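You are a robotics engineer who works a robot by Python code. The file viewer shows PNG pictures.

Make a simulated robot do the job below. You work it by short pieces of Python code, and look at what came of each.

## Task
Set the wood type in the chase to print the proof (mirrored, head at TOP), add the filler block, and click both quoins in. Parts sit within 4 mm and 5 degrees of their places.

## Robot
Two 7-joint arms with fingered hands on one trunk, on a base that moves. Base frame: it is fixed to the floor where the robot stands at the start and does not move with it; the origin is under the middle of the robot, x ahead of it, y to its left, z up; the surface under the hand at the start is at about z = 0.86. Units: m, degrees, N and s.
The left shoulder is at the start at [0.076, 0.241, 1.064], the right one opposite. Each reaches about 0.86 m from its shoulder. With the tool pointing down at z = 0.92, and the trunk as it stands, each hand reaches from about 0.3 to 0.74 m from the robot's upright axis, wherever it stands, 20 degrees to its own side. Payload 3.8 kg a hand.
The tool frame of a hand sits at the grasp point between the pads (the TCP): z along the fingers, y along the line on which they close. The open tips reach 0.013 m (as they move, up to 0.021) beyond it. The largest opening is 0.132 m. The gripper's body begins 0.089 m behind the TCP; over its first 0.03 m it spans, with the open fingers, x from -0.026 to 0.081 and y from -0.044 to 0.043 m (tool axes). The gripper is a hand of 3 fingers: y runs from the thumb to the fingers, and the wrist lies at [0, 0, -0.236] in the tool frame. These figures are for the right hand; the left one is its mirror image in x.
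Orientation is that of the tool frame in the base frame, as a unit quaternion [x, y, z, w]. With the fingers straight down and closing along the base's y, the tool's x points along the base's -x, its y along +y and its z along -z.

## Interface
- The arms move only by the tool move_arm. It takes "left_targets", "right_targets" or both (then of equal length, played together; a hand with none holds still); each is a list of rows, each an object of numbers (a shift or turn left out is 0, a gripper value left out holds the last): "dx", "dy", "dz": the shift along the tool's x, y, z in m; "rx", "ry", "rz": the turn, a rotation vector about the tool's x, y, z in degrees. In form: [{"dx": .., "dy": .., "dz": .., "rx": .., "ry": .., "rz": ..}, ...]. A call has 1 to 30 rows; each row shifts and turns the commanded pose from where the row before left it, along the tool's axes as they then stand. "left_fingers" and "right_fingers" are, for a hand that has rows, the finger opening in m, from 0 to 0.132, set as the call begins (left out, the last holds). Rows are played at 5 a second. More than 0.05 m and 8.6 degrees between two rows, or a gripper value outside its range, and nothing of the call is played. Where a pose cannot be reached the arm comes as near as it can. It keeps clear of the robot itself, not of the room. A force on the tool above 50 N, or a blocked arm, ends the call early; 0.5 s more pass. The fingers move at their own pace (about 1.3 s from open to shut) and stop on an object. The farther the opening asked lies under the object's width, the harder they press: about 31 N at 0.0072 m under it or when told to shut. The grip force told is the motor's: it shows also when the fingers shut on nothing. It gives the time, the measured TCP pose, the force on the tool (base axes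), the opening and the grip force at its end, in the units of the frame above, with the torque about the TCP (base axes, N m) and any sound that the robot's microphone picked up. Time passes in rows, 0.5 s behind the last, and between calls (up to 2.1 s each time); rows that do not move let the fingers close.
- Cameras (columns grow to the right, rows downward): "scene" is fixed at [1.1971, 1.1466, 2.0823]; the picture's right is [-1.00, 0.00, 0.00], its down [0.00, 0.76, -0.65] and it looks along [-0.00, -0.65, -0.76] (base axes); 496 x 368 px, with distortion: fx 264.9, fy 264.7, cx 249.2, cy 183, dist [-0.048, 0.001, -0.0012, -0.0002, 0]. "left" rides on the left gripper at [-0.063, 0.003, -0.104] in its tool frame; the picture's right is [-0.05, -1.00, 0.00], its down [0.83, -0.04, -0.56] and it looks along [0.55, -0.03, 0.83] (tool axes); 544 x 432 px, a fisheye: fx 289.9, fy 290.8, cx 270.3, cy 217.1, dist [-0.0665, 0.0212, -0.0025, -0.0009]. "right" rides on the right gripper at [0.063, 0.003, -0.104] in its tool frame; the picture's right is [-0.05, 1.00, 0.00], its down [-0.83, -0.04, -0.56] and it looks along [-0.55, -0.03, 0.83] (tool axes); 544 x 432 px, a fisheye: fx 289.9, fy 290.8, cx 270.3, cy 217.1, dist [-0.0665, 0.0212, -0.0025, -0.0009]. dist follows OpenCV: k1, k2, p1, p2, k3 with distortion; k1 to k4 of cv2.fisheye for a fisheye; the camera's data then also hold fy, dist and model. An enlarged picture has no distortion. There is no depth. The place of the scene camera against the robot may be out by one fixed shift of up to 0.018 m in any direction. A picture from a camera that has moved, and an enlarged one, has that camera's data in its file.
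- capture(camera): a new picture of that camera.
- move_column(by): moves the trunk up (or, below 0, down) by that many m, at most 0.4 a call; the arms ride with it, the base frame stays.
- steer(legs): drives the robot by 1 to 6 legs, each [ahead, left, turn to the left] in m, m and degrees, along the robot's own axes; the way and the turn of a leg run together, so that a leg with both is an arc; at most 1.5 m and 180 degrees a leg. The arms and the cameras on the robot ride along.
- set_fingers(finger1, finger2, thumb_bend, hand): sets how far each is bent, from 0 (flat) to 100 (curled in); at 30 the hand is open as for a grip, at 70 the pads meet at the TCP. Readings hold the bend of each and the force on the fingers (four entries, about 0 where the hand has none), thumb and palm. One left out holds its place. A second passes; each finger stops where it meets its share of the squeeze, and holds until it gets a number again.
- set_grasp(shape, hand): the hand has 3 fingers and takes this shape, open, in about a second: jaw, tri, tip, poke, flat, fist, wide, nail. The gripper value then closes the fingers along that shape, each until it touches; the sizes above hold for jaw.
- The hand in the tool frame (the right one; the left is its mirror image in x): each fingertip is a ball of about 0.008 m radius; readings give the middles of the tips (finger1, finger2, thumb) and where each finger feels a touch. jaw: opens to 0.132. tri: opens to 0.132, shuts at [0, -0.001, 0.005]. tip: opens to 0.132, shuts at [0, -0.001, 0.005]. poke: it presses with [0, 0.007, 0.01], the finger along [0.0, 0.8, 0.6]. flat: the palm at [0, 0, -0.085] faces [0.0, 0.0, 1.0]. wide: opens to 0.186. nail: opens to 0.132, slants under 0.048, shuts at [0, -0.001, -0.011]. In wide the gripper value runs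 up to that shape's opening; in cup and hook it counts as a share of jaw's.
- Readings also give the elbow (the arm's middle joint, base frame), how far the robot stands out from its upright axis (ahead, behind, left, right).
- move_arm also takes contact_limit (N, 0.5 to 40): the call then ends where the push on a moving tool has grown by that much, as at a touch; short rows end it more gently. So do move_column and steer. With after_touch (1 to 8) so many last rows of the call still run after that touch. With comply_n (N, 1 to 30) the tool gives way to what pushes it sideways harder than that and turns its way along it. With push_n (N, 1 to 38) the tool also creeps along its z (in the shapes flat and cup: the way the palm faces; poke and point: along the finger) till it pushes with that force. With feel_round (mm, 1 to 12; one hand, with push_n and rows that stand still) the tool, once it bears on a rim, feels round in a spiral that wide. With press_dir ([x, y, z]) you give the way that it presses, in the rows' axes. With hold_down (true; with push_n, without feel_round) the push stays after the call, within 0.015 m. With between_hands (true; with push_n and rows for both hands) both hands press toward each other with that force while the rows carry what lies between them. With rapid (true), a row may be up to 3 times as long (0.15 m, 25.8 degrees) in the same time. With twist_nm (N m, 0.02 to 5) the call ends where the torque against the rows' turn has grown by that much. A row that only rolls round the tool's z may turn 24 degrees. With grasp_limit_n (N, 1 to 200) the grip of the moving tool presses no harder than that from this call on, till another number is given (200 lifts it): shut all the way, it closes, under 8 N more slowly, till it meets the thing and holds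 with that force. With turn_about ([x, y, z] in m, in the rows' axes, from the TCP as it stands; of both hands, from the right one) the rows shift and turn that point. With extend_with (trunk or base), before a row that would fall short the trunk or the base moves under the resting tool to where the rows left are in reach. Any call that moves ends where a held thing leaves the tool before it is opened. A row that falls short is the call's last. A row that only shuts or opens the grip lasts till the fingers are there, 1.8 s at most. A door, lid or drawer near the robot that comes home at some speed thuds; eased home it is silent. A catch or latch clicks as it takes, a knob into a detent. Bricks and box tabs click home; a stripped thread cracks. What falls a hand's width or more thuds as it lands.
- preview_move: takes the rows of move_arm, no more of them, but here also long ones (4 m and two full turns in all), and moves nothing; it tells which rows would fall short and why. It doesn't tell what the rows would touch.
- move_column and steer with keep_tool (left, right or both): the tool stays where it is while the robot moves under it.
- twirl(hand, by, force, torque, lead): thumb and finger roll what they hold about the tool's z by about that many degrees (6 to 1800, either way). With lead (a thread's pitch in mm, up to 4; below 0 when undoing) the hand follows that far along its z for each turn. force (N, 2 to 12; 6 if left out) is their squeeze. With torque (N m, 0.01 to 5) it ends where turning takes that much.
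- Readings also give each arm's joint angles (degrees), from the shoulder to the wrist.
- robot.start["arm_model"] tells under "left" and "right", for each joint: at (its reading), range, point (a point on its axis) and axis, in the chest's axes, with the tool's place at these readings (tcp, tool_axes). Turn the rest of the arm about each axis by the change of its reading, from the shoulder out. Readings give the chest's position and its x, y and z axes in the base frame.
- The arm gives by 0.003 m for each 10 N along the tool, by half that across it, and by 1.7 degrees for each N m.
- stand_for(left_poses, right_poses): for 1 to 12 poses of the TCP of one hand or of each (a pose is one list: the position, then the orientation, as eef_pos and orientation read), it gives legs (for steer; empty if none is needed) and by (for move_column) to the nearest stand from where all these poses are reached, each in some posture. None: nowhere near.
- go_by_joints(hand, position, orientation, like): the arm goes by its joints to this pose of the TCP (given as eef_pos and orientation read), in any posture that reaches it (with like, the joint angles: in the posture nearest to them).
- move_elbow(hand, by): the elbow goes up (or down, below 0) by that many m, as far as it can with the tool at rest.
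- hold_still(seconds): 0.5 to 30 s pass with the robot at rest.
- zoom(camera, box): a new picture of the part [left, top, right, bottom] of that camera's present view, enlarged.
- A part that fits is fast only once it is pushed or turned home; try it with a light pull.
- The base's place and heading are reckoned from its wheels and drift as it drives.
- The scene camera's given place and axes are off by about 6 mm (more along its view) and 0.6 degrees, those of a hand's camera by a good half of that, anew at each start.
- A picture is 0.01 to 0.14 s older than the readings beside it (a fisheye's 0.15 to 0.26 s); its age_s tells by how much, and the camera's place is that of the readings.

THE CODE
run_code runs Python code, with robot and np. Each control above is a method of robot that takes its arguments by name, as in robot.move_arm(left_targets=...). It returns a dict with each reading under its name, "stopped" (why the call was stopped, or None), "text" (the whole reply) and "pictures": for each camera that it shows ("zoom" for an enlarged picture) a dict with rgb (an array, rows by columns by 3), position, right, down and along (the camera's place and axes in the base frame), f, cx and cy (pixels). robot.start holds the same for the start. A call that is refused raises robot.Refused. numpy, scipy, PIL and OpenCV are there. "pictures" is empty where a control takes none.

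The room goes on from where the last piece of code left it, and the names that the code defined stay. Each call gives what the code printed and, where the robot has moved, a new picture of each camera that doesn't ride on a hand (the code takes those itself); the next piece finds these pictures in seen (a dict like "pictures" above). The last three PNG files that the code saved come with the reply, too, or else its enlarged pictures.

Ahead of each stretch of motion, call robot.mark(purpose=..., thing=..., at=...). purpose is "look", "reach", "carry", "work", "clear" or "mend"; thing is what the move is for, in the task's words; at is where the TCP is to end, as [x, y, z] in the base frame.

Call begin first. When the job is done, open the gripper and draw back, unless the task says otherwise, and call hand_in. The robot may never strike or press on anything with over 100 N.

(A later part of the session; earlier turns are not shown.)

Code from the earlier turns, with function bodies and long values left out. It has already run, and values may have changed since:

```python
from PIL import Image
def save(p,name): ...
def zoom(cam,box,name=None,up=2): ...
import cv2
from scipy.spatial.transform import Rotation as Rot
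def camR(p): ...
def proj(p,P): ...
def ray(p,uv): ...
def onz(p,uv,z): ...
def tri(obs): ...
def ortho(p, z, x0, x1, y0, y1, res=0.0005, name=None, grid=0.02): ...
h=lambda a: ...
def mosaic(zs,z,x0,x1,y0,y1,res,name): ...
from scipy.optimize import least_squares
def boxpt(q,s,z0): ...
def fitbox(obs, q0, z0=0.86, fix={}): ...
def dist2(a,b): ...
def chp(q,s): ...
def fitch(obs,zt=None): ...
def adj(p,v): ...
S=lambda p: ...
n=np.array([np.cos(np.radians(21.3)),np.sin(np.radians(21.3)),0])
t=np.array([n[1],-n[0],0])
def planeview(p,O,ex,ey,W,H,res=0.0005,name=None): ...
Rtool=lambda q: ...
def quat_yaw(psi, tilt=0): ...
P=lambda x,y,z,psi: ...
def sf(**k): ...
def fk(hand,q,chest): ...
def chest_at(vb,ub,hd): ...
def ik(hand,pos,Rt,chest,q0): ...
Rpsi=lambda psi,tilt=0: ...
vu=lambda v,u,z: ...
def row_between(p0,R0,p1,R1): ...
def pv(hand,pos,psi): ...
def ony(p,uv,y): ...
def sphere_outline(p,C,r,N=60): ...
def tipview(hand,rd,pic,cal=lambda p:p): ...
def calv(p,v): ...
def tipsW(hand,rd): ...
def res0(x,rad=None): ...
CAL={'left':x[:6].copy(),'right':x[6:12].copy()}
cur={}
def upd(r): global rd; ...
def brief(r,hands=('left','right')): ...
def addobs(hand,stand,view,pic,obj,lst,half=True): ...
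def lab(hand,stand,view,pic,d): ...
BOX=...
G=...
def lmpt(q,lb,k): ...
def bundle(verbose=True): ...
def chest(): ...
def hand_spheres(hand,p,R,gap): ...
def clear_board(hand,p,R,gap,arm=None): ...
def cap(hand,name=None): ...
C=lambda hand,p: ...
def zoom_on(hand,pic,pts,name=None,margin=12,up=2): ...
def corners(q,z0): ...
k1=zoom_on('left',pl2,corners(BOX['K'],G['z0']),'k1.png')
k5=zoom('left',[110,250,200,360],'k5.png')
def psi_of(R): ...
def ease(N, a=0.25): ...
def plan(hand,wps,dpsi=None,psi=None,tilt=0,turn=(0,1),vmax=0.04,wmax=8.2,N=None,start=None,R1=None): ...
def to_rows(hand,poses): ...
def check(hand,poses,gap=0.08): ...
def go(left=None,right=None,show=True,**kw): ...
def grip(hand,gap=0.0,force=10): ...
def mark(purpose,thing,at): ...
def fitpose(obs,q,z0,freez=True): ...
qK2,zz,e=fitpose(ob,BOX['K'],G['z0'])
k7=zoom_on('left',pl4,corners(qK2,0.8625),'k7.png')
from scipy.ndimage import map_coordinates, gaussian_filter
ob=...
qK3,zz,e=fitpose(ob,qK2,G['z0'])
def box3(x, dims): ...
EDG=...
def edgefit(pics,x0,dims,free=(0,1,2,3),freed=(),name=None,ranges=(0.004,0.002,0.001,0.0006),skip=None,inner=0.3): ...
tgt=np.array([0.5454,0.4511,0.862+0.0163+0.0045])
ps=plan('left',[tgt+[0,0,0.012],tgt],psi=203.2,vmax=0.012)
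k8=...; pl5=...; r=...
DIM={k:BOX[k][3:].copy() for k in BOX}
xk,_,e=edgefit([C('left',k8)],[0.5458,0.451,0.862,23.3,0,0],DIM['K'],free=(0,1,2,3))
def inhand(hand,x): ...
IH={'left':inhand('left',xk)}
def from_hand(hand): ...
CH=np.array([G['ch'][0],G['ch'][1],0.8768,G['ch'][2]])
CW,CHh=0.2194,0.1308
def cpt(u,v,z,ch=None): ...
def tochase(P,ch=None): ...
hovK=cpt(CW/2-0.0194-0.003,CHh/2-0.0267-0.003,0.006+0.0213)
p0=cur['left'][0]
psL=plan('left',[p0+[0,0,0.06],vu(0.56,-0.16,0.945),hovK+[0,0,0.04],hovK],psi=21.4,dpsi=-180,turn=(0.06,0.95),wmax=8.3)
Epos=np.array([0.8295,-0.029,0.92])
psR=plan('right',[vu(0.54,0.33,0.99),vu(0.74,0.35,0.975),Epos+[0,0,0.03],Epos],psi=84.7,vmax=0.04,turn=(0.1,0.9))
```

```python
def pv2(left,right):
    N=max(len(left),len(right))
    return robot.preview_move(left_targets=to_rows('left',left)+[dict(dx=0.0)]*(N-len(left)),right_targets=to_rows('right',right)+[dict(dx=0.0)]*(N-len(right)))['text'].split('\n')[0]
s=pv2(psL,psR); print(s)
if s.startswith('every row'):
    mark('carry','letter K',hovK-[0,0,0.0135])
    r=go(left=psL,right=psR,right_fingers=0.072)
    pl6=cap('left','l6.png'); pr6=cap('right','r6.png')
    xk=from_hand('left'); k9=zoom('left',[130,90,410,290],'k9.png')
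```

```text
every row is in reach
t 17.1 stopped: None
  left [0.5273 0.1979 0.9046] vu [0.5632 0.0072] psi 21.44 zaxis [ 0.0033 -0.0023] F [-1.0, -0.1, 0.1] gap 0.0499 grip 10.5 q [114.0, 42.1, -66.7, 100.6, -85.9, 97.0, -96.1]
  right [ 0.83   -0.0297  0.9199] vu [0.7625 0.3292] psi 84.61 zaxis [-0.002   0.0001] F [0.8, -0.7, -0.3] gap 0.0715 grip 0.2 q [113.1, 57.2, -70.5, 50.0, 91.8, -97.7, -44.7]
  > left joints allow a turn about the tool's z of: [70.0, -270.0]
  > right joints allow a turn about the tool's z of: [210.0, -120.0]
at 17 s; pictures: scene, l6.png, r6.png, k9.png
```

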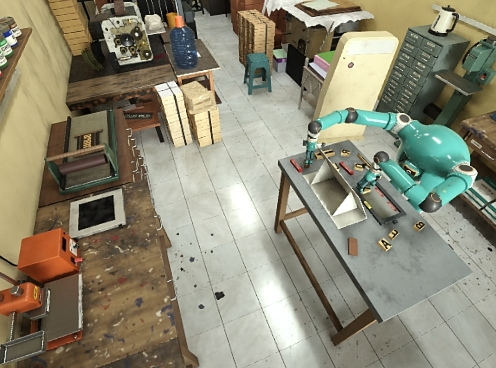

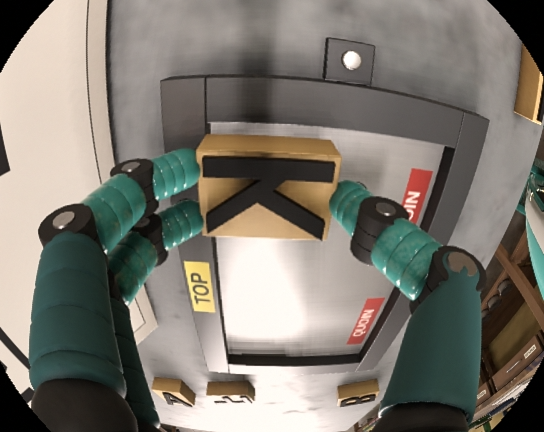

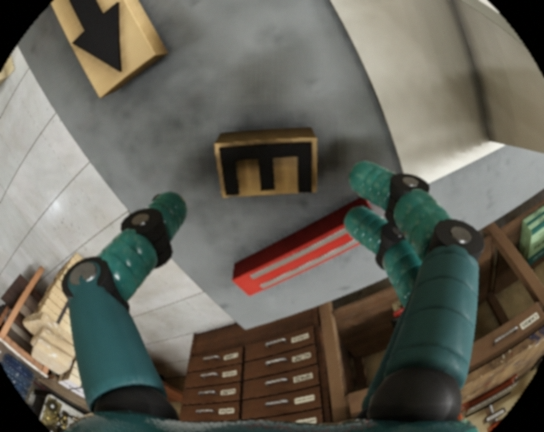

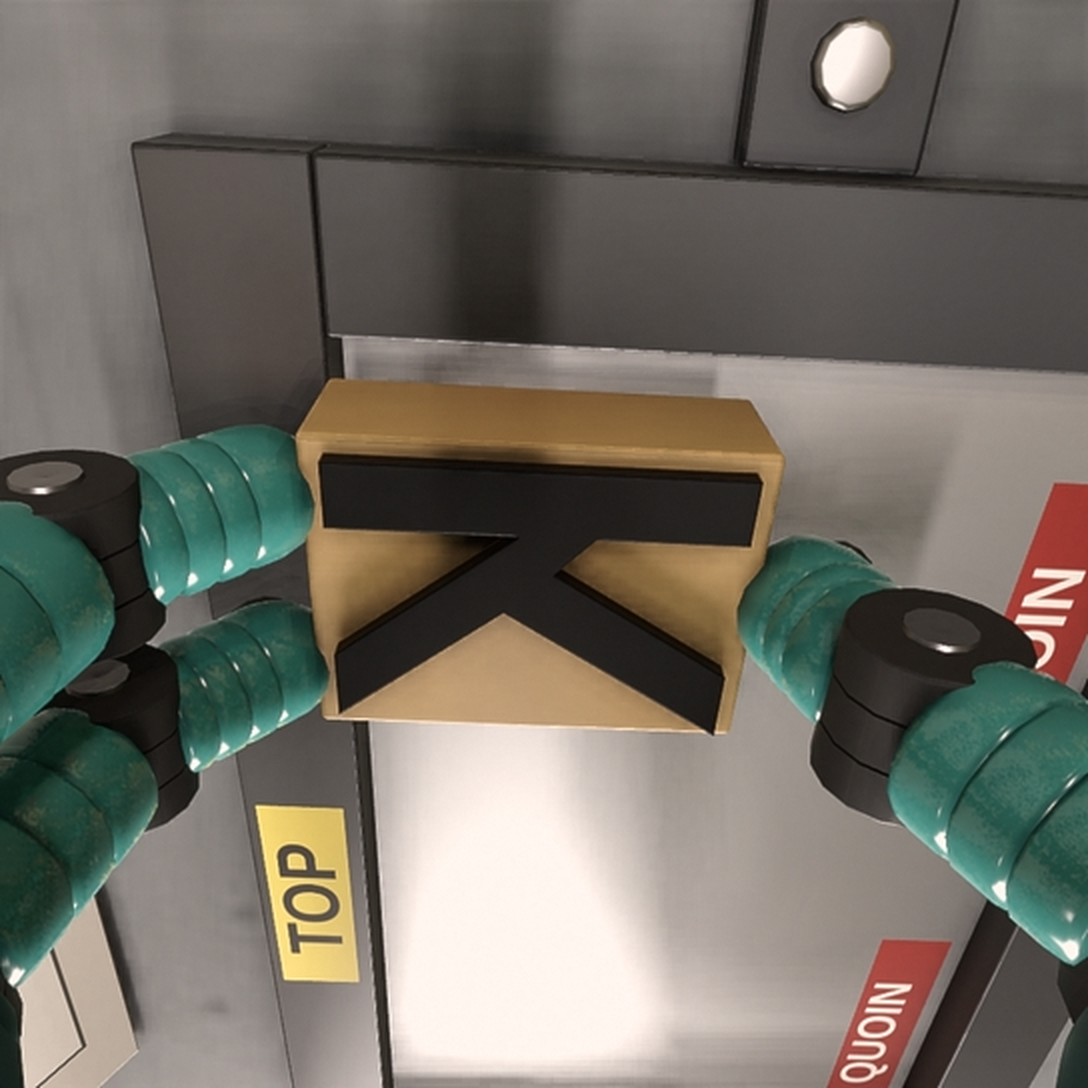

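```python
CD=dict(W=0.2194,H=0.1308,t=0.0216,d=0.0113,qu=0.0548,qv=-0.0542,qa=0.0348,qb=0.0077,ta=0.0252,tb=0.0081,tv=0.0772)
def chase_segs(D):
    W,H,tt=D['W']/2,D['H']/2,D['t']; Sg=[]
    def rect(u0,u1,v0,v1,z,kind):
        c=[(u0,v0,z),(u1,v0,z),(u1,v1,z),(u0,v1,z)]; nr=[(0,-1),(1,0),(0,1),(-1,0)]
        for i in range(4): Sg.append((c[i],c[(i+1)%4],kind,nr[i]))
    rect(-W,W,-H,H,0,'in'); rect(-W-tt,W+tt,-H-tt,H+tt,0,'out'); rect(-W,W,-H,H,-D['d'],'foot')
    rect(-D['ta'],D['ta'],D['tv']-D['tb'],D['tv']+D['tb'],0.0002,'top')
    for s in (1,-1): rect(s*D['qu']-D['qa'],s*D['qu']+D['qa'],D['qv']-D['qb'],D['qv']+D['qb'],-D['d']+0.0002,'q')
    return Sg
def hits_box(o,Pm,x,dims,m=0.001):
    _,R=box3(x,dims); a=R.T@(o-x[:3]); b=R.T@(Pm-x[:3]); d=b-a; lo=np.array([-dims[0]/2-m,-dims[1]/2-m,-m]); hi=np.array([dims[0]/2+m,dims[1]/2+m,dims[2]+0.003+m])
    with np.errstate(divide='ignore',invalid='ignore'): t1=(lo-a)/d; t2=(hi-a)/d
    tn=np.minimum(t1,t2).max(); tf=np.maximum(t1,t2).min(); return tn<tf and tn<1 and tf>0
def chasefit(hand,pics,ch0,occ=(),freed=(),name=None,ranges=(0.002,0.0012,0.0008,0.0005),D0=None,tilt=False):
    D=dict(D0 or CD); ch=np.array(list(ch0[:4])+[0,0],float); ims=[]
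    sph=hand_spheres(hand,*cur[hand],rd[hand+'_finger_gap'])
    def W3(L,ch):
        a=np.radians(ch[3]); L=np.atleast_2d(L)
        return np.stack([ch[0]+L[:,0]*np.sin(a)+L[:,1]*np.cos(a),ch[1]-L[:,0]*np.cos(a)+L[:,1]*np.sin(a),ch[2]+L[:,2]+ch[4]*L[:,0]+ch[5]*L[:,1]],1)
    for p in pics:
        im=gaussian_filter(p['rgb'].astype(float),(0.8,0.8,0)); bad=((im[...,1]>im[...,0]+14)&(im[...,2]>im[...,0]+8))
        ims.append((im,cv2.dilate(bad.astype(np.uint8),np.ones((11,11),np.uint8))))
    for rg in ranges:
        M=[]; Sg=chase_segs(D)
        for ip,(p,(im,bad)) in enumerate(zip(pics,ims)):
            oc=tochase(p['position'],ch)
            for j,(a,b,kind,nr) in enumerate(Sg):
                a,b=np.array(a),np.array(b); side=(oc[:2]-a[:2])@np.array(nr)   # >0: camera is outside this edge
                if kind=='in' and side<0: continue      # facing wall: its foot is used
                if kind=='foot' and side>-0.02: continue
                if kind=='out' and side>0: continue
                for f in np.linspace(0.06,0.94,max(4,int(np.linalg.norm(b-a)/0.003))):
                    Lc=a+(b-a)*f; Pm=W3(Lc,ch)[0]
                    if kind in('q','foot'):
                        c=Lc+(oc-Lc)*(-Lc[2])/(oc[2]-Lc[2])
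                        if abs(c[0])>D['W']/2-0.0015 or abs(c[1])>D['H']/2-0.0015: continue
                    if (Pm-p['position'])@p['along']<0.03: continue
                    uv=proj(p,Pm)
                    if uv.min()<4 or uv.max()>539: continue
                    if any(hits_box(p['position'],Pm,*o) for o in occ): continue
                    dr=Pm-p['position']; dr/=np.linalg.norm(dr)
                    if (np.linalg.norm(np.cross(sph[0]-p['position'],dr),axis=1)<sph[1]+0.002)[:15].any(): continue
                    tg=proj(p,W3(Lc+(b-a)*0.01,ch)[0])-uv; nn=np.array([-tg[1],tg[0]])/np.linalg.norm(tg)
                    if nn@(proj(p,W3(Lc+np.array([*nr,0])*0.001,ch)[0])-uv)<0: nn=-nn
                    ppm=p['f']/((Pm-p['position'])@p['along']); k=max(2,rg*ppm); ss=np.arange(-k-1,k+1.01,0.5); q=uv+ss[:,None]*nn
                    if q.min()<2 or q.max()>541 or bad[q[:,1].astype(int),q[:,0].astype(int)].any(): continue
                    prof=np.stack([map_coordinates(im[...,c],[q[:,1],q[:,0]],order=1) for c in range(3)],1); lum=prof.mean(1)
                    g={'in':-np.gradient(lum),'foot':-np.gradient(lum),'out':np.gradient(lum),'top':-np.gradient(prof[:,0]+prof[:,1])/2,'q':np.gradient(prof[:,1])}[kind]
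                    i=int(np.argmax(g[1:-1]))+1
                    if g[i]<1.2: continue
                    den=g[i-1]-2*g[i]+g[i+1]; off=0.5*(g[i-1]-g[i+1])/den if den<0 else 0
                    M.append((ip,j,f,uv+(ss[i]+0.5*np.clip(off,-1,1))*nn,nn,1000/ppm*min(1,0.15/np.linalg.norm(Pm-p['position']))))
        IP=np.array([m[0] for m in M]); J=np.array([m[1] for m in M]); Fq=np.array([m[2] for m in M])[:,None]; UV=np.array([m[3] for m in M]); NN=np.array([m[4] for m in M]); WW=np.array([m[5] for m in M])
        def fres(v):
            DD=dict(D); DD.update(zip(freed,v[6:])); Sg=chase_segs(DD); A=np.array([s[0] for s in Sg])[J]; B=np.array([s[1] for s in Sg])[J]; Pw=W3(A+(B-A)*Fq,v[:6]); out=np.zeros(len(M))
            for ip,p in enumerate(pics):
                gm=IP==ip
                if gm.any(): out[gm]=((proj(p,Pw[gm])-UV[gm])*NN[gm]).sum(1)*WW[gm]
            return np.concatenate([out,v[4:6]*(30 if tilt else 1e4),(v[:3]-ch0[:3])*30,[(v[6+i]-CD[k])*100 for i,k in enumerate(freed)]])
        r=least_squares(fres,np.concatenate([ch,[D[k] for k in freed]]),x_scale=[1,1,1,1000,10,10]+[1]*len(freed),loss='cauchy',f_scale=max(0.12,rg*200)); ch=r.x[:6]; D.update(zip(freed,r.x[6:]))
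    if name:
        outs=[]
        for ip,p in enumerate(pics):
            im=cv2.resize(p['rgb'],None,fx=1.5,fy=1.5,interpolation=cv2.INTER_CUBIC)
            for a,b,kind,nr in chase_segs(D):
                Pw=W3(np.linspace(a,b,60),ch); uv=proj(p,Pw)
                for u in uv[(uv.min(1)>0)&(uv.max(1)<544)]: cv2.circle(im,tuple(np.int32(((u+.5)*1.5-.5)*8).tolist()),8,(0,80,255),-1,cv2.LINE_AA,3)
            for u in UV[IP==ip]: cv2.circle(im,tuple(np.int32(((u+.5)*1.5-.5)*8).tolist()),8,(0,255,0),-1,cv2.LINE_AA,3)
            outs.append(im)
        Image.fromarray(np.hstack(outs)).save(name)
    per={int(j):(int((J==j).sum()),round(float(np.median(r.fun[:len(M)][J==j])),2)) for j in np.unique(J)}
    return ch,D,per
xk,_,e=edgefit([C('left',k9)],from_hand('left'),DIM['K'],free=(0,1,2,3)); print(xk,e,from_hand('left'))
ka=zoom('left',[340,95,500,255]); kb=zoom('left',[170,240,410,390])
pics=[C('left',p) for p in (k9,ka,kb)]
ch,D,per=chasefit('left',pics,CH,occ=[(xk,DIM['K'])],name='f.png',tilt=True); print(ch,per)
ch2,D2,per=chasefit('left',pics,ch,occ=[(xk,DIM['K'])],freed=('W','H','t','d','qv','qu'),tilt=True); print(ch2,{k:round(v,4) for k,v in D2.items()},per)
```

```text
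[   0.5266    0.1963    0.8838 -158.7772   -0.0328    0.2577] (108, 0.058) [   0.527     0.1972    0.8847 -158.7027   -0.0328    0.2577]
[ 0.461   0.2646  0.8738 21.2279  0.0022  0.0041] {1: (58, -0.01), 4: (28, -0.03), 6: (61, -0.06), 7: (38, 0.02), 8: (24, -0.01), 10: (89, 0.01), 11: (36, 0.01), 12: (32, -0.22), 13: (4, 0.38), 14: (6, 0.37), 15: (10, -0.01), 16: (20, 0.12), 17: (6, 0.1), 18: (19, -0.49)}
[ 0.4607  0.2649  0.8733 21.2422  0.0016  0.0045] {'W': np.float64(0.22), 'H': np.float64(0.1313), 't': np.float64(0.0218), 'd': np.float64(0.0113), 'qu': np.float64(0.0549), 'qv': np.float64(-0.0542), 'qa': 0.0348, 'qb': 0.0077, 'ta': 0.0252, 'tb': 0.0081, 'tv': 0.0772} {1: (58, -0.01), 4: (28, -0.0), 6: (61, -0.01), 7: (39, 0.04), 8: (24, 0.01), 10: (89, 0.0), 11: (35, -0.01), 12: (32, 0.0), 13: (4, 0.34), 14: (6, 0.13), 15: (10, -0.03), 16: (21, -0.05), 17: (6, -0.01), 18: (19, -0.34)}
at 17 s; pictures: none, as the robot has not moved
```

```python
import itertools
_cnt=itertools.count()
def nm(b='f'): return '%s_%d.png'%(b,next(_cnt))
p,R=cur['left']; print(R.T@(k9['position']-p), R.T@camR(k9)); print(R.T@(pl6['position']-p))
def incam(pic,x): return camR(pic).T@(x[:3]-pic['position'])
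xk8,_,_=edgefit([C('left',k8)],[0.5458,0.451,0.862,23.3,0,0],DIM['K'],free=(0,1,2,3,4,5)); xk9,_,_=edgefit([C('left',k9)],xk,DIM['K'],free=(0,1,2,3,4,5))
print(incam(k8,xk8),incam(k9,xk9),xk8,xk9)
print(np.abs(pl5['rgb'][130:245,195:345].astype(int)-pl6['rgb'][130:245,195:345]).mean())
ch,D,per=chasefit('left',pics,CH,occ=[(xk,DIM['K'])],name=nm(),tilt=True)
edgefit([C('left',k9)],from_hand('left'),DIM['K'],free=(0,1,2,3),name=nm());
```

```text
[-0.0636  0.0018 -0.1032] [[-0.0514  0.8302  0.5551]
 [-0.9987 -0.045  -0.0251]
 [ 0.0041 -0.5556  0.8314]]
[-0.0636  0.0018 -0.1032]
[ 0.0007 -0.0172  0.1377] [ 0.0003 -0.0169  0.1379] [ 0.5462  0.4517  0.8635 23.2607  1.6972  0.051 ] [   0.5266    0.1963    0.8837 -158.9558   -0.2075    0.6915]
32.65072463768116
at 17 s; pictures: f_1.png
```

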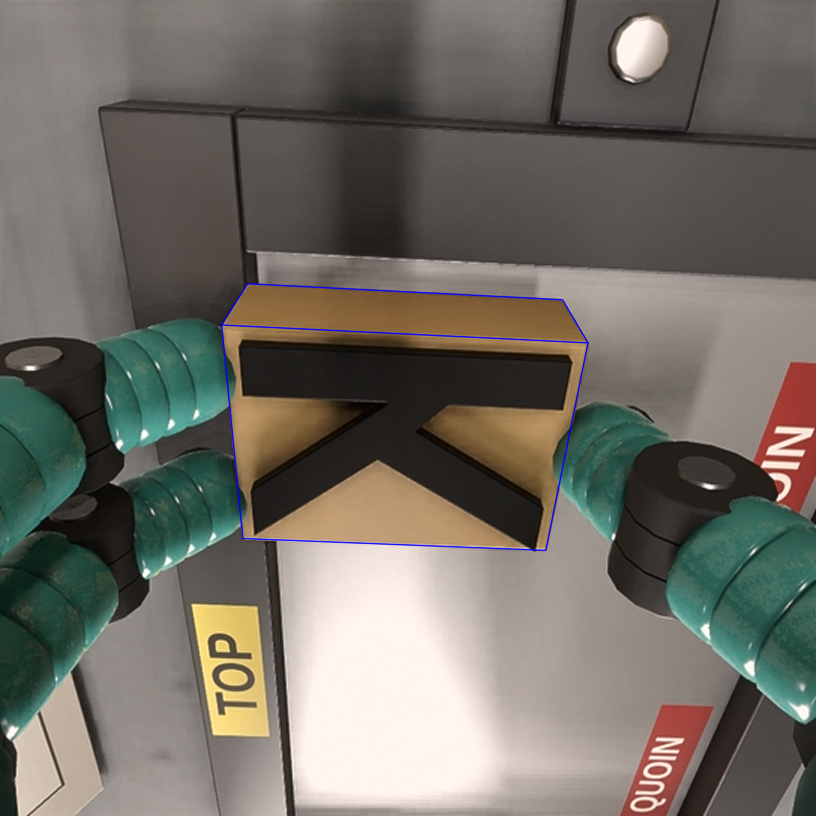

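```python
def mount(hand):
    s=1 if hand=='right' else -1
    R=np.stack([[-0.0517,0.9987*s,0.0003],[-0.8302*s,-0.043,-0.5558],[-0.5551*s,-0.0289,0.8313]],1); U,_,Vt=np.linalg.svd(R)
    return np.array([0.0632*s,0.0031,-0.1036]),U@Vt
def C(hand,pic,pose=None):
    p,R=pose or cur[hand]; o,Rm=mount(hand); q=dict(pic); q['position']=p+R@o; q['right'],q['down'],q['along']=(R@Rm).T
    return calv(q,CAL[hand])
pics=[C('left',p) for p in (k9,ka,kb)]
xk,_,e=edgefit([pics[0]],xk,DIM['K'],free=(0,1,2,3,4,5)); IH['left']=inhand('left',xk); print(xk,e,IH['left'][0])
ch,D,per=chasefit('left',pics,ch[:4],occ=[(xk,DIM['K'])],freed=('W','H','t','d','qv','qu','ta','tb','tv','qb','qa'),tilt=True); print(ch,{k:round(float(v),4) for k,v in D.items()})
def rel(x,dims,ch,D=None):
    cf,_=box3(x,dims); Pc=np.array([tochase(cf((a,b,c)),ch) for c in (0,1) for a in (1,-1) for b in (1,-1)]); Pc[:,2]-=ch[4]*Pc[:,0]+ch[5]*Pc[:,1] if len(ch)>4 else 0
    yaw=(x[3]-ch[3]+45)%90-45
    return dict(u0=Pc[:4,0].min(),u1=Pc[:4,0].max(),v0=Pc[:4,1].min(),v1=Pc[:4,1].max(),z=Pc[:4,2].mean(),yaw=yaw)
def prel(x,dims,ch,label=''):
    d=rel(x,dims,ch); print(label,' '.join('%s=%.1f'%(k,v*(1 if k=='yaw' else 1000)) for k,v in d.items())); return d
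prel(xk,DIM['K'],ch,'K'); print(D['W']/2,D['H']/2)
# outer height of the chase from the earlier oblique view
pk5=calv(k5,CAL['left']); Pt=onz(pk5,h((826,858)),0.8777)
for uv in [(846,783),(852,768)]:
    d=ray(pk5,h(uv)); s=((Pt-pk5['position'])[:2]@d[:2])/(d[:2]@d[:2]); print(0.8777-(pk5['position']+s*d)[2])
```

```text
[   0.5272    0.197     0.8842 -158.9458   -0.2191    0.4893] (107, 0.05) [-0.0007 -0.0005  0.0204]
[ 0.4613  0.2652  0.8743 21.2502  0.0017  0.0015] {'W': 0.2195, 'H': 0.131, 't': 0.0217, 'd': 0.0113, 'qu': 0.0547, 'qv': -0.0539, 'qa': 0.0347, 'qb': 0.0079, 'ta': 0.0251, 'tb': 0.008, 'tv': 0.0769}
K u0=68.0 u1=106.9 v0=9.9 v1=63.5 z=9.7 yaw=-0.2
0.10973763773634851 0.06549217229218368
0.012617742966974821
0.015294094344524
at 17 s; pictures: none, as the robot has not moved
```

```python
CD.update({k:float(v) for k,v in D.items()}); CH=ch[:4].copy()
def cvec(du,dv,dz,ch=None):
    ch=CH if ch is None else ch; return cpt(du,dv,dz,ch)-cpt(0,0,0,ch)
def seq(hand,pts,dpsi=0.0,R1=None):
    # explicit rows through the given offsets from the present pose
    p0,R0=cur[hand]; out=[]; N=len(pts)
    for i,d in enumerate(pts):
        f=min(1,(i+1)/max(1,N//2)); R=Rot.from_euler('z',dpsi*f,degrees=True).as_matrix()@R0
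        if R1 is not None: R=Rot.from_rotvec(Rot.from_matrix(R1@R0.T).as_rotvec()*f).as_matrix()@R0
        out.append((p0+d,R))
    return out
dz=-0.0163; du,dv=0.003,0.0022
ps=seq('left',[cvec(0,0,dz*f) for f in (0.25,0.53,0.78)]+[cvec(du*.15,dv*.15,dz*.93),cvec(du*.5,dv*.5,dz),cvec(du*.85,dv*.85,dz),cvec(du,dv,dz)],dpsi=0.2)
mark('carry','letter K',ps[-1][0])
r=go(left=ps,contact_limit=3); print(r['left_finger forces'],r['left_ft_torque'])
def survey(hand,boxes,held=None,ch0=None,name=True,others=()):
    zs=[zoom(hand,b) for b in boxes]; pics=[C(hand,z) for z in zs]; occ=list(others); x=None
    if held:
        x,_,e=edgefit(pics[:1],from_hand(hand),DIM[held],free=(0,1,2,3,4,5),ranges=(0.002,0.001,0.0006)); occ.append((x,DIM[held])); print('held',x,e)
    ch,_,per=chasefit(hand,pics,CH if ch0 is None else ch0,occ=occ,tilt=True,name=nm() if name else None); print('chase',ch,per)
    if held: prel(x,DIM[held],ch,held)
    return x,ch,pics
LB=[[130,90,410,290],[340,95,500,255],[170,240,410,390]]
xk,ch,pics=survey('left',LB,'K')
```

```text
t 18.9 stopped: None
  left [0.5278 0.1969 0.8899] vu [0.5633 0.0083] psi 21.51 zaxis [ 0.0061 -0.0017] F [-0.6, 0.1, -0.1] gap 0.0496 grip 10.2 q [112.7, 41.5, -67.6, 100.5, -87.5, 95.9, -96.0]
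  > left joints allow a turn about the tool's z of: [70.0, -270.0]
[5.2, 5.5, 0.0, 0.0, 10.1, 0.0] [-0.01, -0.03, -0.03]
held [   0.522     0.1997    0.8635 -156.6772   -7.1667   -2.6112] (94, 0.08)
chase [ 0.4612  0.2646  0.8766 20.7837  0.0341  0.0205] {1: (53, 0.01), 4: (19, -0.13), 6: (61, -0.14), 7: (21, 0.7), 8: (15, -0.09), 10: (91, 0.02), 11: (43, -0.06), 12: (32, -0.02), 13: (2, 0.85), 14: (18, -0.03), 15: (1, -0.86), 16: (10, -0.19), 17: (5, 0.04), 18: (15, -0.1)}
K u0=61.8 u1=102.7 v0=6.3 v1=61.3 z=-16.6 yaw=2.5
at 19 s; pictures: scene
```

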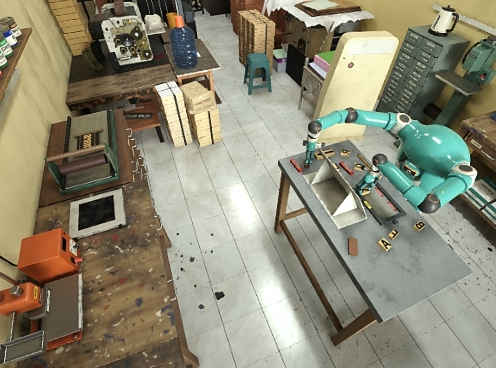

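```python
def show(p,name=None,up=2):
    im=Image.fromarray(p['rgb']); im.resize((im.width*up,im.height*up),Image.LANCZOS).save(name or nm('v'))
show(pics[0])
```

```text
at 19 s; pictures: v_3.png
```

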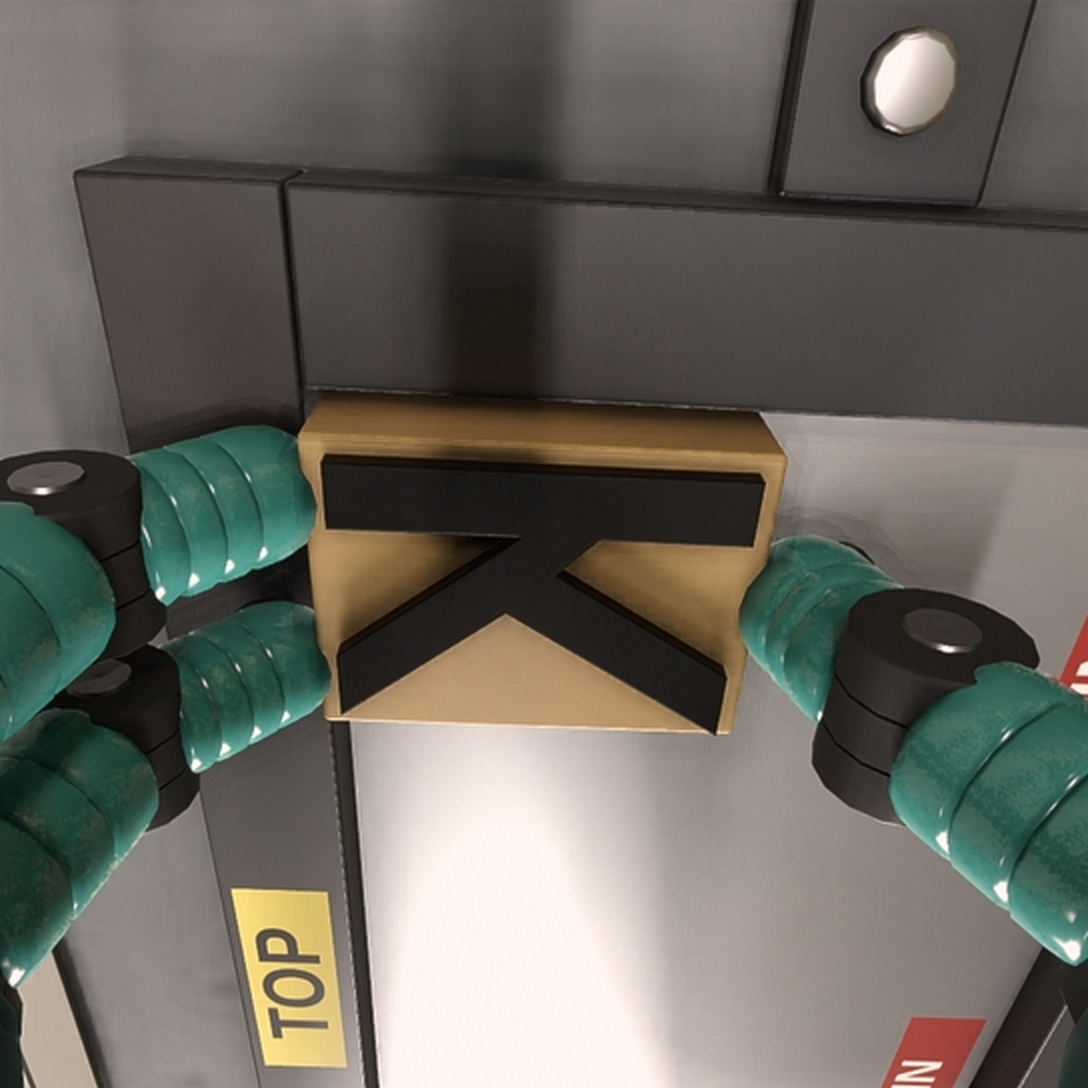

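```python
toponly=lambda s0,s1:not(s0[2]==1 and s1[2]==1)
def chasefit2(hand,pics,ch0,occ=(),name=None):
    best=None
    for dzz in (0,0.002,-0.002):
        c0=np.array(ch0[:4])+[0,0,dzz,0]
        ch,_,per=chasefit(hand,pics,c0,occ=occ,ranges=(0.003,0.0018,0.001,0.0006),tilt=False)
        sc=sum(nn*(abs(m)<0.2) for nn,m in per.values())
        if best is None or sc>best[0]: best=(sc,ch)
    ch,_,per=chasefit(hand,pics,best[1][:4],occ=occ,ranges=(0.0006,0.0005),tilt=True)
    if name:
        outs=[]
        for p in pics[:2]:
            im=p['rgb'].copy()
            for a,b,kind,nr in chase_segs(CD):
                L=np.linspace(a,b,70); L[:,2]+=ch[4]*L[:,0]+ch[5]*L[:,1]; uv=proj(p,np.array([cpt(*l,ch) for l in L]))
                for u in uv[(uv.min(1)>0)&(uv.max(1)<544)]: cv2.circle(im,tuple(np.int32(u*8).tolist()),7,(0,120,255),-1,cv2.LINE_AA,3)
            for x,dims in occ:
                cf,_=box3(x,dims); uv=proj(p,np.array([cf((a,b,1)) for a,b in ((1,1),(1,-1),(-1,-1),(-1,1))]))
                if np.abs(uv).max()<3000: cv2.polylines(im,[np.int32(uv*8)],True,(255,0,0),1,cv2.LINE_AA,3)
            outs.append(im)
        Image.fromarray(np.hstack(outs)).save(name)
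    return ch,per
def survey(hand,boxes,held=None,ch0=None,name=True,others=(),pics=None):
    if pics is None: pics=[C(hand,zoom(hand,b)) for b in boxes]
    occ=list(others); x=None
    if held:
        x,_,e=edgefit(pics[:1],from_hand(hand),DIM[held],free=(0,1,3),ranges=(0.0015,0.001,0.0006),skip=toponly,inner=0.2); occ.append((x,DIM[held])); print('held',x,e,'shift mm',np.round((x-from_hand(hand))[[0,1,3]]*[1000,1000,1],2))
    ch,per=chasefit2(hand,pics,CH if ch0 is None else ch0,occ=occ,name=nm() if name else None); print('chase',ch,per)
    if held: prel(x,DIM[held],ch,held)
    return x,ch,pics
xk,ch,pics=survey('left',LB,'K',pics=pics)
```

```text
held [   0.5273    0.1959    0.8695 -158.8283   -0.19      0.6484] (63, 0.038) shift mm [-0.41 -0.1   0.05]
chase [ 0.4608  0.265   0.8784 21.2429  0.0036  0.0034] {1: (53, 0.0), 4: (23, -0.01), 6: (62, -0.0), 7: (30, -0.03), 8: (15, -0.0), 10: (89, -0.01), 11: (42, 0.04), 12: (32, -0.01), 13: (2, 0.27), 14: (18, -0.0), 15: (10, -0.09), 16: (10, 0.01), 17: (5, -0.08), 18: (15, -0.01), 22: (2, 0.14), 23: (2, 0.08)}
K u0=69.2 u1=107.9 v0=10.3 v1=63.8 z=-9.4 yaw=-0.1
at 19 s; pictures: f_4.png
```

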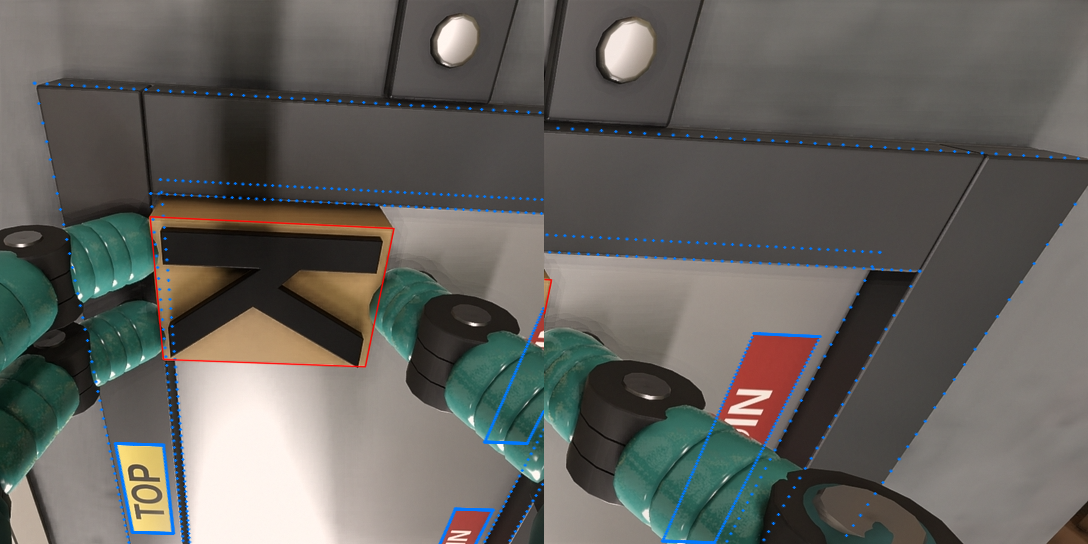

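```python
r=upd(robot.hold_still(seconds=0.5)); brief(r,['left']); print(r['left_finger forces'],r['left_fingertips'],r.get('left_touch'))
xk,ch,pics=survey('left',LB,'K',ch0=ch)
zz=zoom('left',[150,95,260,205],nm())
```

```text
t 19.4 stopped: None
  left [0.5279 0.1969 0.8899] vu [0.5634 0.0083] psi 21.51 zaxis [ 0.0061 -0.0017] F [-0.5, 0.2, 0.2] gap 0.0496 grip 10.2 q [112.7, 41.5, -67.6, 100.5, -87.5, 95.8, -96.1]
[5.2, 5.4, 0.0, 0.0, 10.1, 0.0] [[-0.012, 0.0327, 0.0051], [0.0119, 0.0325, 0.0051], [-0.0001, -0.0341, 0.0042]] [[-0.0112, 0.0276, 0.005], [0.0123, 0.0273, 0.0049], [-0.0001, -0.027, 0.004]]
held [   0.5274    0.1959    0.8695 -158.8185   -0.19      0.6484] (63, 0.041) shift mm [-0.42 -0.1   0.06]
chase [ 0.46    0.2649  0.8784 21.2598  0.0028  0.0036] {1: (53, 0.01), 4: (24, -0.01), 6: (62, 0.0), 7: (33, -0.03), 8: (15, 0.02), 10: (89, -0.01), 11: (36, 0.04), 12: (32, -0.02), 13: (2, 0.3), 14: (18, -0.01), 15: (10, -0.07), 16: (10, 0.0), 17: (5, -0.06), 18: (15, 0.0), 22: (2, 0.1), 23: (1, 0.09)}
K u0=69.4 u1=108.2 v0=11.1 v1=64.6 z=-9.3 yaw=-0.1
at 19 s; pictures: scene, f_5.png, f_6.png
```

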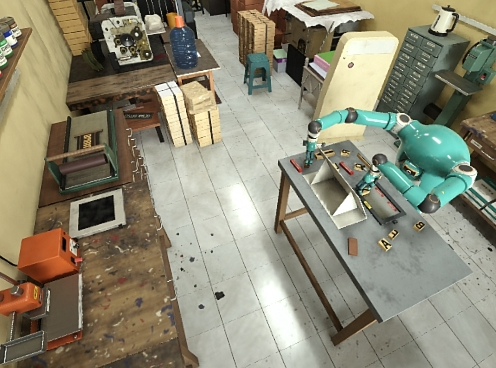

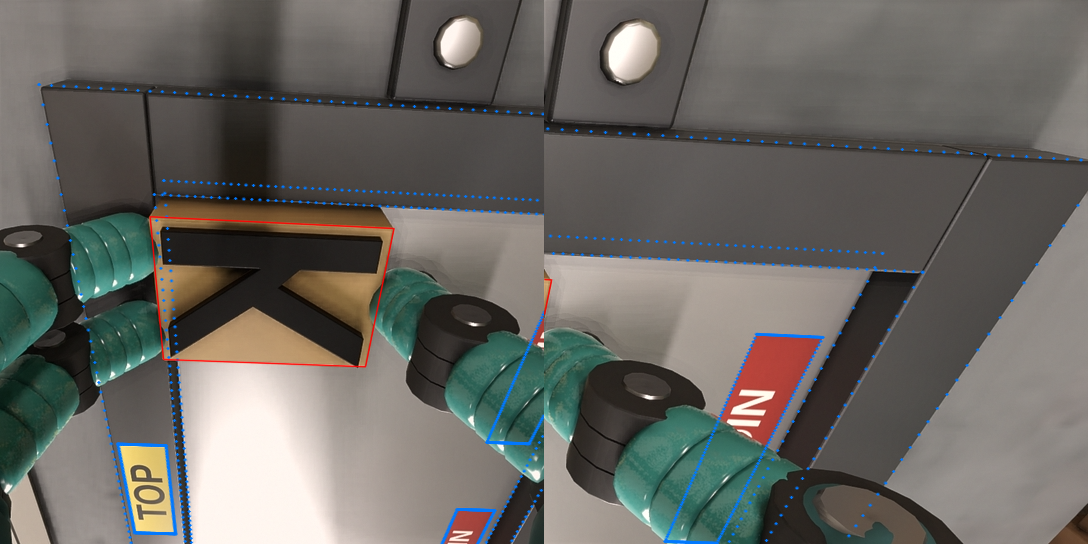

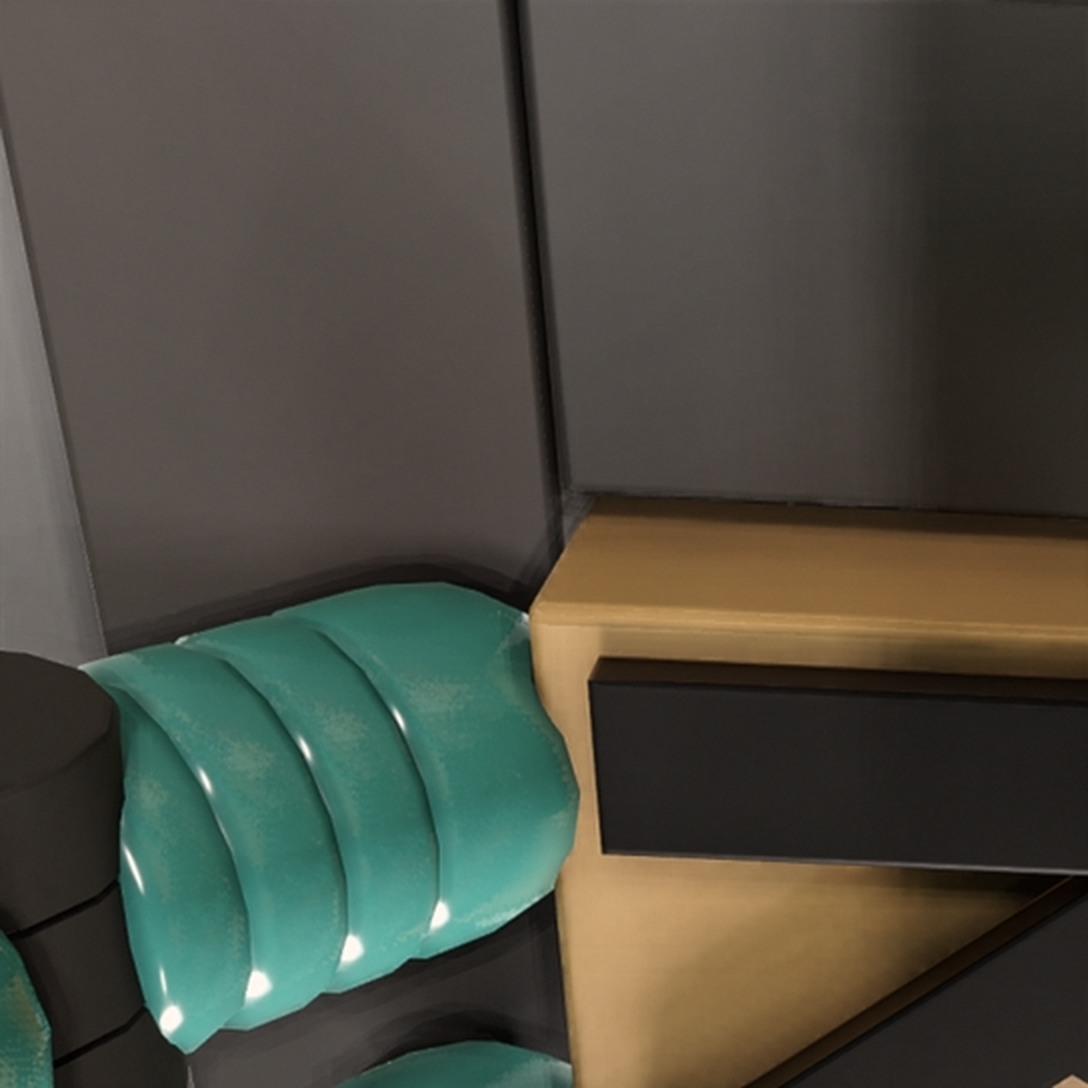

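```python
pr7=cap('right')
def look_part(hand,key,x0,freed=(),free=(0,1,2,3),margin=22,ranges=(0.006,0.003,0.0015,0.0008,0.0006)):
    pic=cap(hand); cf,_=box3(x0,DIM[key])
    z=C(hand,zoom_on(hand,pic,[cf((a,b,c)) for a in (1,-1) for b in (1,-1) for c in (0,1)],None,margin=margin))
    x,d,e=edgefit([z],x0,DIM[key],free=(0,1,3),ranges=ranges[:2])
    x,d,e=edgefit([z],x,DIM[key],free=free,freed=freed,name=nm(),ranges=ranges[1:]); print(key,x,d,e)
    return x,d,z
DIM['E']=np.array([0.0535,0.032,0.0198]); DIM['R']=np.array([0.0535,0.036,0.0198])
xE,dE,zE=look_part('right','E',np.array([0.8295,-0.029,0.8635,-95.3,0,0]),freed=(1,))
```

```text
E [  0.8271  -0.0297   0.8636 -94.5228   0.       0.    ] [0.0535 0.0324 0.0198] (128, 0.037)
at 19 s; pictures: f_7.png
```

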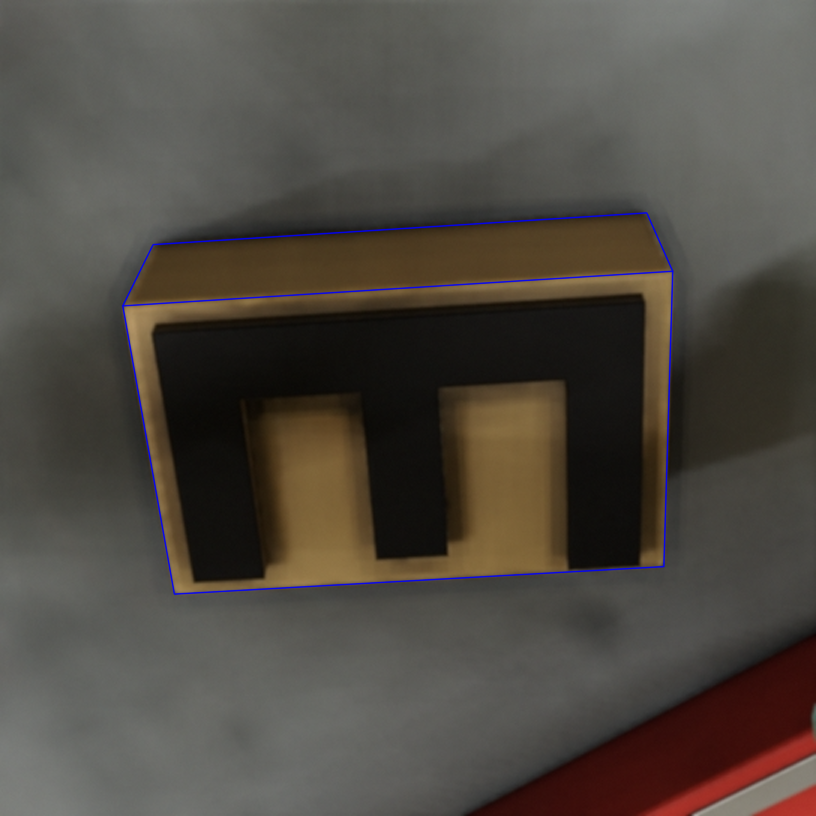

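```python
DIM['E']=dE; CH=ch[:4].copy()
def still(hand,k,pose=None): return [pose or cur[hand]]*k
def settle(ps,k=1): return ps+[ps[-1]]*k
pL,RL=cur['left']
psL=still('left',3)+seq('left',[np.array([0,0,z]) for z in (0.003,0.008,0.013,0.018,0.023,0.028,0.033)])
tgt=np.array([xE[0],xE[1],0.8838])
psR=settle(plan('right',[tgt+[0,0,0.016],tgt],psi=xE[3]+180,vmax=0.006))
print(len(psL),len(psR))
mark('reach','letter E',tgt)
r=go(left=psL,right=psR,left_fingers=0.066,contact_limit=4)
pr8=cap('right',nm('r')); pl8=cap('left',nm('l'))
```

```text
10 10
t 22.7 stopped: None
  left [0.5306 0.1959 0.921 ] vu [0.5655 0.0102] psi 21.51 zaxis [ 0.0061 -0.0017] F [0.3, -0.5, -0.9] gap 0.0659 grip 0.0 q [115.6, 41.7, -65.6, 99.2, -84.5, 98.5, -96.3]
  right [ 0.8251 -0.0288  0.8839] vu [0.7583 0.3266] psi 85.07 zaxis [-0.0021 -0.0019] F [0.1, -0.2, 0.1] gap 0.0715 grip 0.0 q [108.7, 58.0, -69.8, 54.2, 91.1, -94.1, -43.0]
  > left joints allow a turn about the tool's z of: [70.0, -270.0]
  > right joints allow a turn about the tool's z of: [210.0, -120.0]
at 23 s; pictures: scene, r_8.png, l_9.png
```

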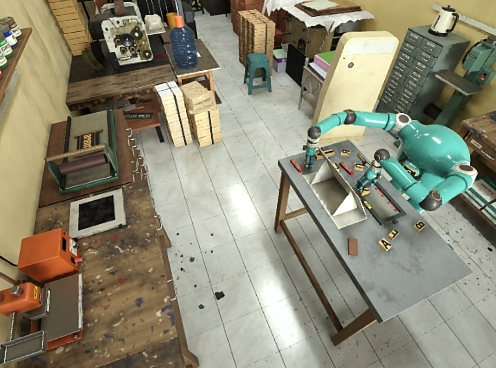

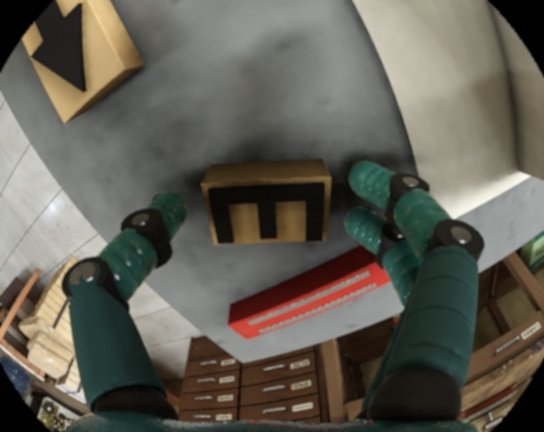

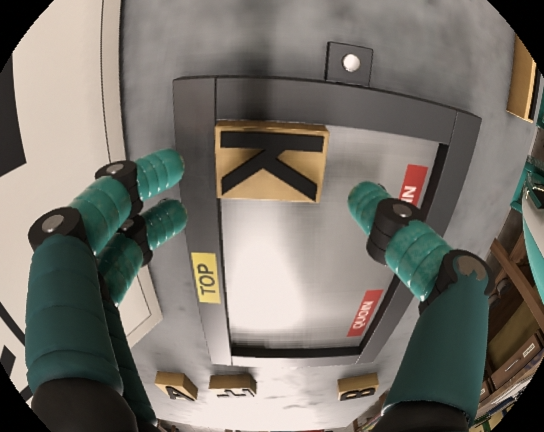

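```python
xE2,_,zE=look_part('right','E',xE,ranges=(0.003,0.002,0.001,0.0006))
o,Rb=inhand('right',xE2); print('E in tool',o, np.degrees(np.arctan2(Rb[1,0],Rb[0,0])))
PL={}   # placed parts in chase frame: centre u,v, yaw
def placed_world(key,ch):
    u,v,a=PL[key]; Pw=cpt(u,v,-CD['d']+(ch[4]*u+ch[5]*v if len(ch)>4 else 0),ch); return np.array([*Pw,ch[3]+a,0,0])
def measure_placed(key,pics,ch,free=(0,1,3),freed=(),name=None,ranges=(0.002,0.001,0.0006)):
    x,d,e=edgefit(pics,placed_world(key,ch),DIM[key],free=free,freed=freed,ranges=ranges,skip=toponly,name=name)
    c=tochase(x[:3],ch); PL[key]=np.array([c[0],c[1],x[3]-ch[3]]); prel(x,d,ch,key+str(e)+(str(d) if freed else '')); return x
PL['K']=np.array([0.0895,0.038,0.])
_,chl,pics=survey('left',LB,None,ch0=CH,others=[(placed_world('K',CH),DIM['K'])])
measure_placed('K',pics[:1],chl); measure_placed('K',pics[:1],chl,freed=(0,1));
```

```text
E [  0.8269  -0.0289   0.8644 -94.5282   0.       0.    ] [0.0535 0.0324 0.0198] (118, 0.032)
E in tool [-0.0018  0.0001  0.0195] -90.40120651153191
chase [ 0.4618  0.2636  0.8803 21.2289  0.0027  0.0054] {1: (58, 0.01), 4: (27, 0.0), 6: (96, -0.02), 7: (44, 0.02), 8: (20, 0.0), 10: (112, -0.02), 11: (38, 0.04), 12: (32, -0.03), 13: (10, 0.16), 14: (32, 0.01), 15: (10, 0.02), 16: (16, 0.01), 17: (7, 0.01), 18: (18, 0.0), 21: (4, -0.08), 22: (46, 0.08), 23: (5, 0.04)}
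K(90, 0.073) u0=70.3 u1=109.0 v0=10.9 v1=64.4 z=-11.3 yaw=-0.0
K(27, 0.049)[0.0007 0.3993 0.0198] u0=70.3 u1=469.3 v0=47.3 v1=65.0 z=-11.9 yaw=-2.5
at 23 s; pictures: f_10.png, f_11.png
```

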